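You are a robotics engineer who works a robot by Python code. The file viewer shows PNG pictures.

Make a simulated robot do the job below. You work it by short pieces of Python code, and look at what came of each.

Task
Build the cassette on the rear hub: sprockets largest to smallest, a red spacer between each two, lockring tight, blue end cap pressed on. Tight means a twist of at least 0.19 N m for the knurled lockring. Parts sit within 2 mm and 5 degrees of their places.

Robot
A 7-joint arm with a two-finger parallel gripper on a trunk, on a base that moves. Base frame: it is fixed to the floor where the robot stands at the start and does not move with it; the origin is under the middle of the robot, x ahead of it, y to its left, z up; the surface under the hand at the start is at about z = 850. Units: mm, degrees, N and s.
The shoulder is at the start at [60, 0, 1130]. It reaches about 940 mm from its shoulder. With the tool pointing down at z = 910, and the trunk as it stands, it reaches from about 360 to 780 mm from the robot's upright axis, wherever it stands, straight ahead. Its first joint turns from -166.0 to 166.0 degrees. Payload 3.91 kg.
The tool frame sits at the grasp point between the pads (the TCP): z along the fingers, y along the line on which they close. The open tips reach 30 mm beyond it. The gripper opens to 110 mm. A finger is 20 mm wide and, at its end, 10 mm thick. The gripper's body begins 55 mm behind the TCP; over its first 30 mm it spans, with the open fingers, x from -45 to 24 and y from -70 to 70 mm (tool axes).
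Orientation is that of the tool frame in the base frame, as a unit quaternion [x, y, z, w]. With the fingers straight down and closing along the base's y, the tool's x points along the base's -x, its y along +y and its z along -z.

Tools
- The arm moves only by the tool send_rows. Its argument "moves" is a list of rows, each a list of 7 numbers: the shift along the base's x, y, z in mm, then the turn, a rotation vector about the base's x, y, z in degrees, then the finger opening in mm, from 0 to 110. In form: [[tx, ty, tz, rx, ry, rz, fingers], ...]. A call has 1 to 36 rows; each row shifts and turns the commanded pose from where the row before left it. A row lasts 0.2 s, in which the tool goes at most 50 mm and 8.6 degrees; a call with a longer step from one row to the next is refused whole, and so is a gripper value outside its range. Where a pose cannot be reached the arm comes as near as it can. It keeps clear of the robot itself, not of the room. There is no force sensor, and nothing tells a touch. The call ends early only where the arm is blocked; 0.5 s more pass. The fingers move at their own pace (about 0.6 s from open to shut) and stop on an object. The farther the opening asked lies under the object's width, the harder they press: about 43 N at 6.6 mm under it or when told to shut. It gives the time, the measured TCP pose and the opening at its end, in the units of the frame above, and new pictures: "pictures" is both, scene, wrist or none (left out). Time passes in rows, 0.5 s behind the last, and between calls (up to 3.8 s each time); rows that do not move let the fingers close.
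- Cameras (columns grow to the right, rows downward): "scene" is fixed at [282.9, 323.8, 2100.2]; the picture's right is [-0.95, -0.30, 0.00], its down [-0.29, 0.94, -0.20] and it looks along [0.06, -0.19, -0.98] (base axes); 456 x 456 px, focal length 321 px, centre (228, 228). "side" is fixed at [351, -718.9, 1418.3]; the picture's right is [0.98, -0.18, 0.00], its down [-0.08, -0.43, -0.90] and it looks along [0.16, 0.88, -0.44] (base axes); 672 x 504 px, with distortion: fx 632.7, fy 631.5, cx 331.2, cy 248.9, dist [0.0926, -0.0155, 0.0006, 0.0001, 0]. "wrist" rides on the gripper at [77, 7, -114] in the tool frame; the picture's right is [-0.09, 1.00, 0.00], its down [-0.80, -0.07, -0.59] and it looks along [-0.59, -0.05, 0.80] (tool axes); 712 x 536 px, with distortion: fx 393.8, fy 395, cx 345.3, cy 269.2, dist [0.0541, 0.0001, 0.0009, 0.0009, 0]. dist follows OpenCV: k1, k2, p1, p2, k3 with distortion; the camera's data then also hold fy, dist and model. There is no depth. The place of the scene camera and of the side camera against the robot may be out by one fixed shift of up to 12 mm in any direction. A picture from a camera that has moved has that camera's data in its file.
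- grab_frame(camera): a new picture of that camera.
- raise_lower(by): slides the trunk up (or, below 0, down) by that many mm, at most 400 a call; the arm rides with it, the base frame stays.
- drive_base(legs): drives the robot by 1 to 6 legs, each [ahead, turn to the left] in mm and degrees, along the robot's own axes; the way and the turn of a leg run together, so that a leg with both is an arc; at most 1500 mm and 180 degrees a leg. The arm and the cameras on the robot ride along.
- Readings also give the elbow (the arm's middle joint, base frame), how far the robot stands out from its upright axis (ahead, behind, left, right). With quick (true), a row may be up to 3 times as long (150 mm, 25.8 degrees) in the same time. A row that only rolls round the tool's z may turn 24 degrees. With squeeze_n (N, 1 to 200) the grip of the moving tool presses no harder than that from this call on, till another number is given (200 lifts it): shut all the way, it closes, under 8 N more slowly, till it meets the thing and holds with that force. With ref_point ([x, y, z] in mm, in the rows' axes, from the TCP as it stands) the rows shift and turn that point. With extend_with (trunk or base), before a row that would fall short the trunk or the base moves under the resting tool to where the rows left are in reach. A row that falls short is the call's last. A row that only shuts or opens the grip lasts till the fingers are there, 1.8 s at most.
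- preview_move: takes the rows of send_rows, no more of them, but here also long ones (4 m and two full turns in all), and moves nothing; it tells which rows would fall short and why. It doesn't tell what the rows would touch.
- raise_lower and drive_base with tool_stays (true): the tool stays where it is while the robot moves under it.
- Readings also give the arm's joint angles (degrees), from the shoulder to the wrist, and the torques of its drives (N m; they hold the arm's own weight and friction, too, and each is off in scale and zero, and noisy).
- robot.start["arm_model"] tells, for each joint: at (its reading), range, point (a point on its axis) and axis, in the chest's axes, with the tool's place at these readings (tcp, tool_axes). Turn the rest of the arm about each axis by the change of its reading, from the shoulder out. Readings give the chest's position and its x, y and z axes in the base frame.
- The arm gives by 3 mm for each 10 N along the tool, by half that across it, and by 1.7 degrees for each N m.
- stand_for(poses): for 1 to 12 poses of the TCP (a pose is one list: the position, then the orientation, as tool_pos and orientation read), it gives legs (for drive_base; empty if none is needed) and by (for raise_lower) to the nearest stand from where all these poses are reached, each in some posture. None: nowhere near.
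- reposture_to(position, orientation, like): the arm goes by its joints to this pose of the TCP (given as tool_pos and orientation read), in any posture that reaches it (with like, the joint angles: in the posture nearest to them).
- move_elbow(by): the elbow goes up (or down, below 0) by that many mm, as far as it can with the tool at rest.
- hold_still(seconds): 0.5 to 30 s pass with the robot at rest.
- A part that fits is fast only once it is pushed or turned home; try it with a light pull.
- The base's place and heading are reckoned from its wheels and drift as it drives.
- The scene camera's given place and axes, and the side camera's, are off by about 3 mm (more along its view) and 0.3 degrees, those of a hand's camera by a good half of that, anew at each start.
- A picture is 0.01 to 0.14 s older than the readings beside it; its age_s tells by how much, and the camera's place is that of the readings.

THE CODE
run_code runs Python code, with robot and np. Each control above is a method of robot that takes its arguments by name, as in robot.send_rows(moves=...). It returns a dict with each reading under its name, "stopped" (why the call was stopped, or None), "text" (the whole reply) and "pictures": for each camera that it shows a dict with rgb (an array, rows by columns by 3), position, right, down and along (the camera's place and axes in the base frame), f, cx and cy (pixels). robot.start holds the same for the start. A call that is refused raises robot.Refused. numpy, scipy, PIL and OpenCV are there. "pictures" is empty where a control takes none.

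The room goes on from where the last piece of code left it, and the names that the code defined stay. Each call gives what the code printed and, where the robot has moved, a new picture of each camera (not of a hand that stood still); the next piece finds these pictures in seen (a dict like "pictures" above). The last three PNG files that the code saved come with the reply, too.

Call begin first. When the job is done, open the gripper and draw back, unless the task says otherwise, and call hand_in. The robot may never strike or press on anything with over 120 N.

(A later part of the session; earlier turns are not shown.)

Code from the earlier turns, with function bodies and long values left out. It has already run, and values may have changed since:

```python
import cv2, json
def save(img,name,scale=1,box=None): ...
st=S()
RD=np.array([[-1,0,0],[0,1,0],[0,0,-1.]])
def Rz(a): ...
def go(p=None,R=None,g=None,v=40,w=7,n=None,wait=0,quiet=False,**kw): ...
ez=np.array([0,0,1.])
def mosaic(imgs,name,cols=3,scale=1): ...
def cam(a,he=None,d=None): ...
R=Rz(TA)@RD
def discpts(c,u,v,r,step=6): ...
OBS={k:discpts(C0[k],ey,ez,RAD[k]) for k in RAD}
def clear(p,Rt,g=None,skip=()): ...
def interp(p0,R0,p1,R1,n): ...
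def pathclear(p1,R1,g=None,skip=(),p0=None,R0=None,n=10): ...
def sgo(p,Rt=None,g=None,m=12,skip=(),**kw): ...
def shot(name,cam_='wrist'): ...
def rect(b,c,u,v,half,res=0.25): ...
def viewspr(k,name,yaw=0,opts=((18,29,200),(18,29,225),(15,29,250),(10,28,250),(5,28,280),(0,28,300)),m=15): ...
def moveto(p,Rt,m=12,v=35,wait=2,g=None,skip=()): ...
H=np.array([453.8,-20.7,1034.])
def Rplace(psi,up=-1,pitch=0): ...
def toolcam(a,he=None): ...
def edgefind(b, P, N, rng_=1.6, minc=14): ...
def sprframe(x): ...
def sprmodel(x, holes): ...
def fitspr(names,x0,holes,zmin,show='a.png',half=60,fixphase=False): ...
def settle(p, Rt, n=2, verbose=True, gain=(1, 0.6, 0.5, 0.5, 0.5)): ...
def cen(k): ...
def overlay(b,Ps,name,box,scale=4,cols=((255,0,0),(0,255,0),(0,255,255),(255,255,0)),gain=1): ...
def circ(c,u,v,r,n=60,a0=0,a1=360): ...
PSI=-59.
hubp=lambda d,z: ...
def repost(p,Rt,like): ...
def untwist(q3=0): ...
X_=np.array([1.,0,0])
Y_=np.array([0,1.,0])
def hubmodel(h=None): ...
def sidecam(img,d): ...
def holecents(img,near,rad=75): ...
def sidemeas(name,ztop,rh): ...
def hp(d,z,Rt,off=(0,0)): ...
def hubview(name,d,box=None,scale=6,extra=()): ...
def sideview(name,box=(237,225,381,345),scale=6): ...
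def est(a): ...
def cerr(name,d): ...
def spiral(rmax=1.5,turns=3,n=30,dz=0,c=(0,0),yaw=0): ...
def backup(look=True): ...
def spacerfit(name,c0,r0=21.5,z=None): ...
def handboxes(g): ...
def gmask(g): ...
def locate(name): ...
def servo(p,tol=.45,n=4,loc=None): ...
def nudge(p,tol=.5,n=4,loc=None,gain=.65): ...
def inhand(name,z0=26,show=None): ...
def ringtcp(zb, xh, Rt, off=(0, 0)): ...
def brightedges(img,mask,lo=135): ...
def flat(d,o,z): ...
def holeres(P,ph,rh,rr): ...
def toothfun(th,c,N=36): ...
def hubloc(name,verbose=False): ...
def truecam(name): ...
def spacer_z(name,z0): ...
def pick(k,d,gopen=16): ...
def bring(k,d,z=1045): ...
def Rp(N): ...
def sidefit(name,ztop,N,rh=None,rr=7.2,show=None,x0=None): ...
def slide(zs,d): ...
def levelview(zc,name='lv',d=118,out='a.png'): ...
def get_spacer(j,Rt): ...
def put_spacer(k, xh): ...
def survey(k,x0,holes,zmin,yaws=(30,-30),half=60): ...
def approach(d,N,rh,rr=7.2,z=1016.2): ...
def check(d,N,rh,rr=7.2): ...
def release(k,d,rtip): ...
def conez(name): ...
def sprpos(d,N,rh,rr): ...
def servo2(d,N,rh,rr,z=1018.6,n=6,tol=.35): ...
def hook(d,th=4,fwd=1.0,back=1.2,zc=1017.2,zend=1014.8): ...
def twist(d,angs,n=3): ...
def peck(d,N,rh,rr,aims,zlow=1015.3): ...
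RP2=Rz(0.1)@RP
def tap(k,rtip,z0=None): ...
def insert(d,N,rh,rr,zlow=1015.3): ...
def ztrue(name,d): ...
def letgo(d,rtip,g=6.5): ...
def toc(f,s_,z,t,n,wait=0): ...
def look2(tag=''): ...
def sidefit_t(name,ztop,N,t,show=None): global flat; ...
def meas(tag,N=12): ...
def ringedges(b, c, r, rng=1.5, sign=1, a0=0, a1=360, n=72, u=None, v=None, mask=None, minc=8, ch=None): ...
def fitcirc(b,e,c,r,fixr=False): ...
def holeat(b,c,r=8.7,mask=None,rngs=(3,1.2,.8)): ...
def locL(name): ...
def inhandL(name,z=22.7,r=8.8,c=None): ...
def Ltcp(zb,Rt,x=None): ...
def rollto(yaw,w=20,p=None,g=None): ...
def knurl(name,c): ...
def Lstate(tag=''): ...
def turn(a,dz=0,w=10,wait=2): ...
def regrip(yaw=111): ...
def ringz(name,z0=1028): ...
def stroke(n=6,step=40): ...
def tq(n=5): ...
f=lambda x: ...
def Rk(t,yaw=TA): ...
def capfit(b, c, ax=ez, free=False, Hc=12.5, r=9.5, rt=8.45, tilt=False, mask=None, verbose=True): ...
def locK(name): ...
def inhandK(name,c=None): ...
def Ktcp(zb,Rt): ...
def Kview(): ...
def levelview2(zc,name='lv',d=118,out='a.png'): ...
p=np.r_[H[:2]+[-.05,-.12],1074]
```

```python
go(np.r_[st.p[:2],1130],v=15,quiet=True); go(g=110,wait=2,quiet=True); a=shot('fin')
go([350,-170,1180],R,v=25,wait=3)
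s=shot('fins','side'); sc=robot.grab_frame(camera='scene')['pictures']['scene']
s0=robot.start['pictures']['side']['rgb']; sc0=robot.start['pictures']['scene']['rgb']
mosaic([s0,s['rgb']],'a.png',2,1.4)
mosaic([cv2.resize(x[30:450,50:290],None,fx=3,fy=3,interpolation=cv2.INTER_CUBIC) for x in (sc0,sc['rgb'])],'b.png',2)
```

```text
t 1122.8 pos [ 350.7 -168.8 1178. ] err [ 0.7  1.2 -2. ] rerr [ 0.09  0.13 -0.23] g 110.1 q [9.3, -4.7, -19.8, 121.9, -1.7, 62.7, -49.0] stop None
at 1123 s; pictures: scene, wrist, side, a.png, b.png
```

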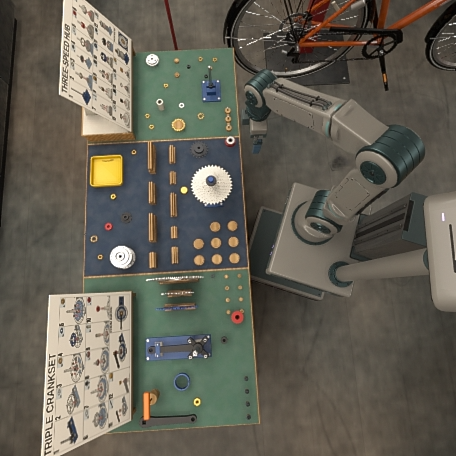

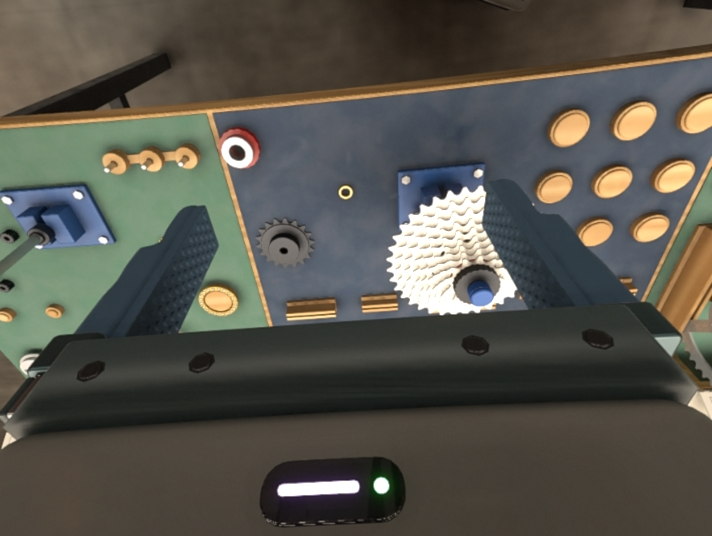

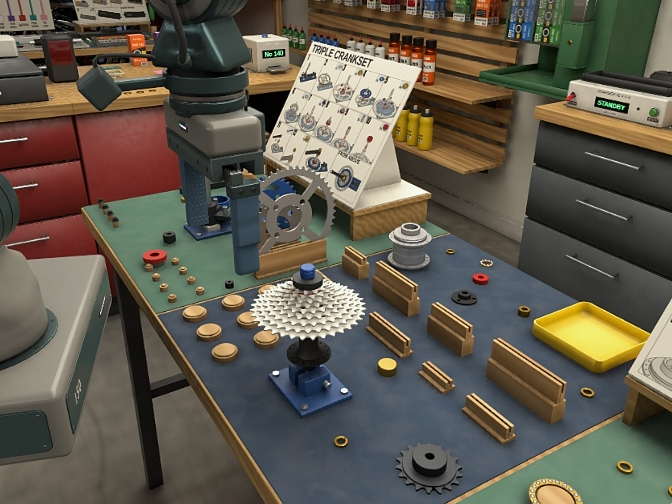

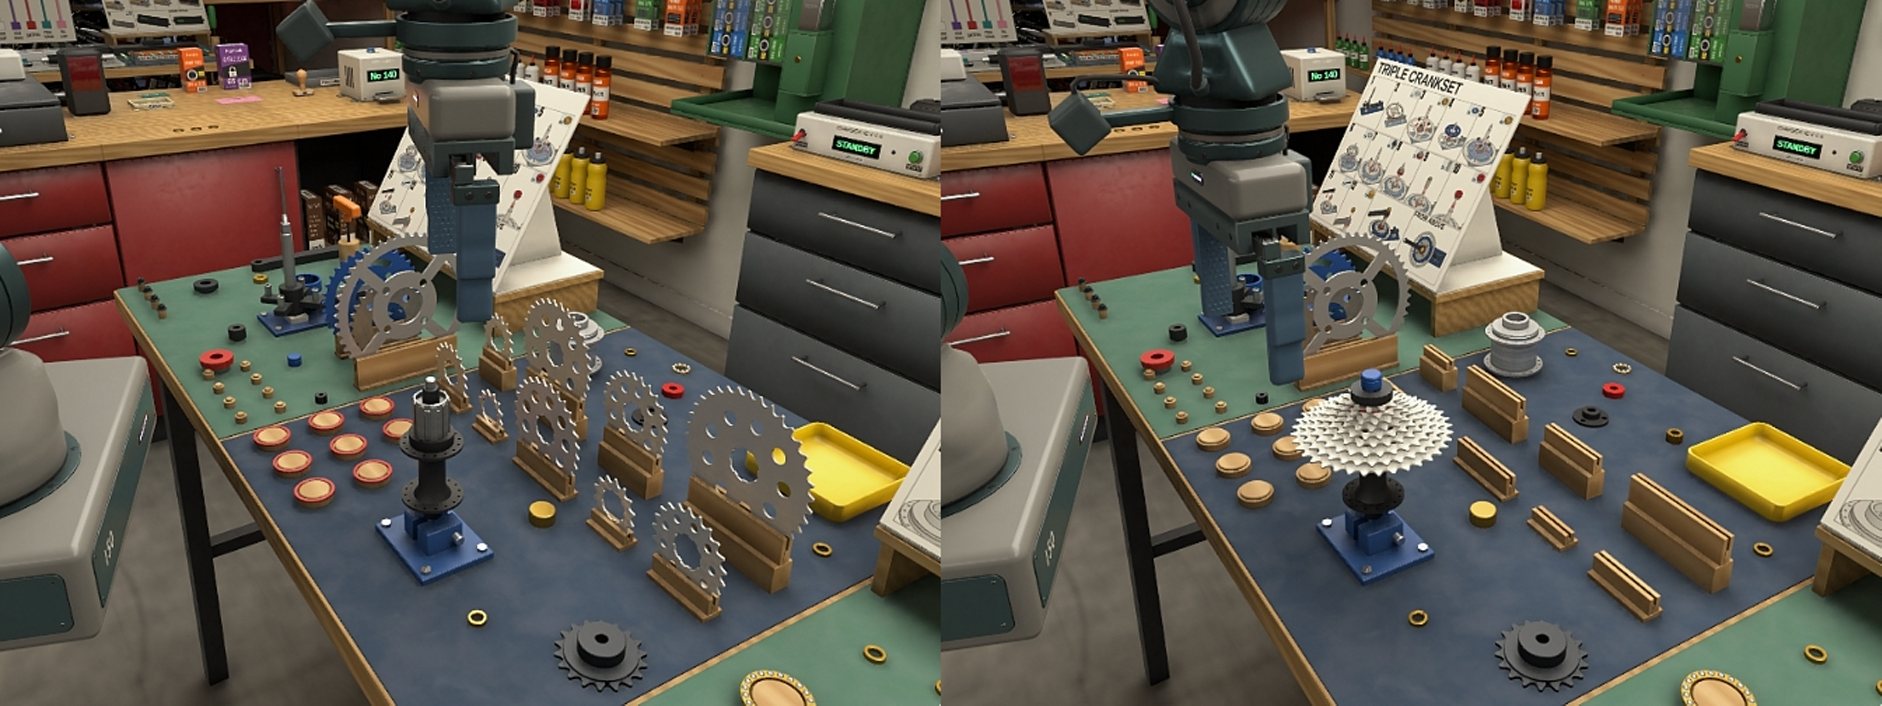

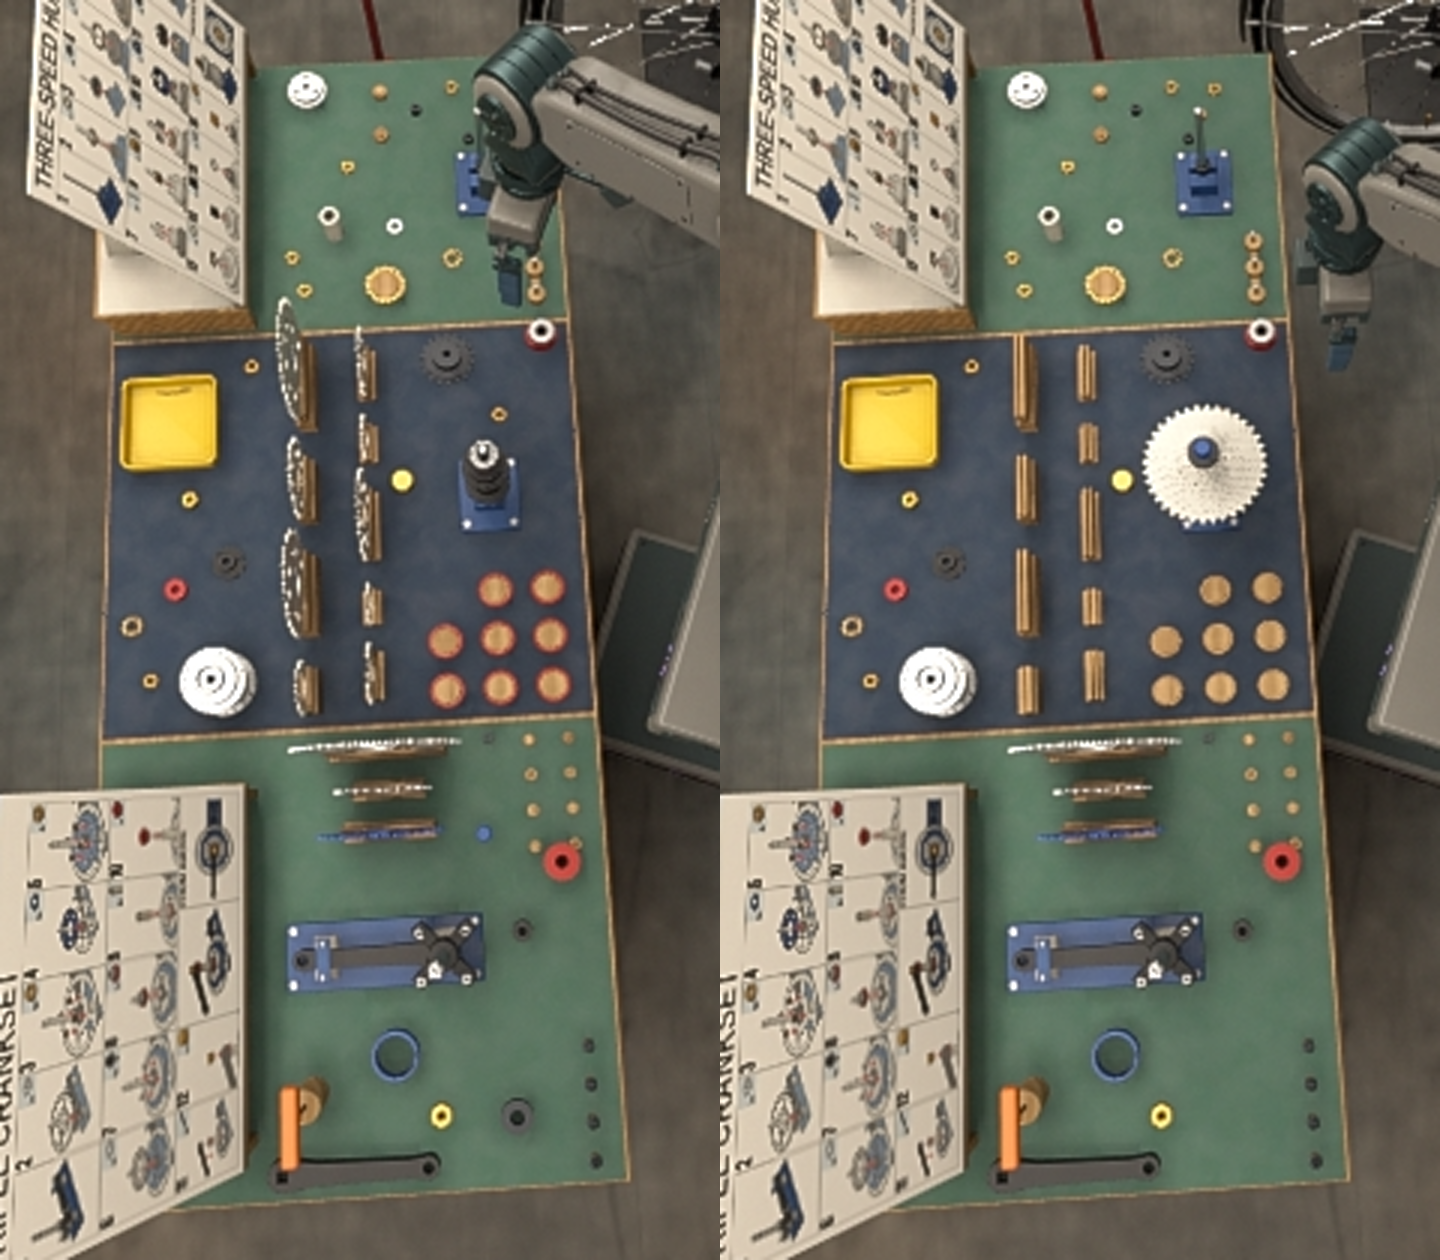

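Request:
hand_in()

```text
Handed in.
```

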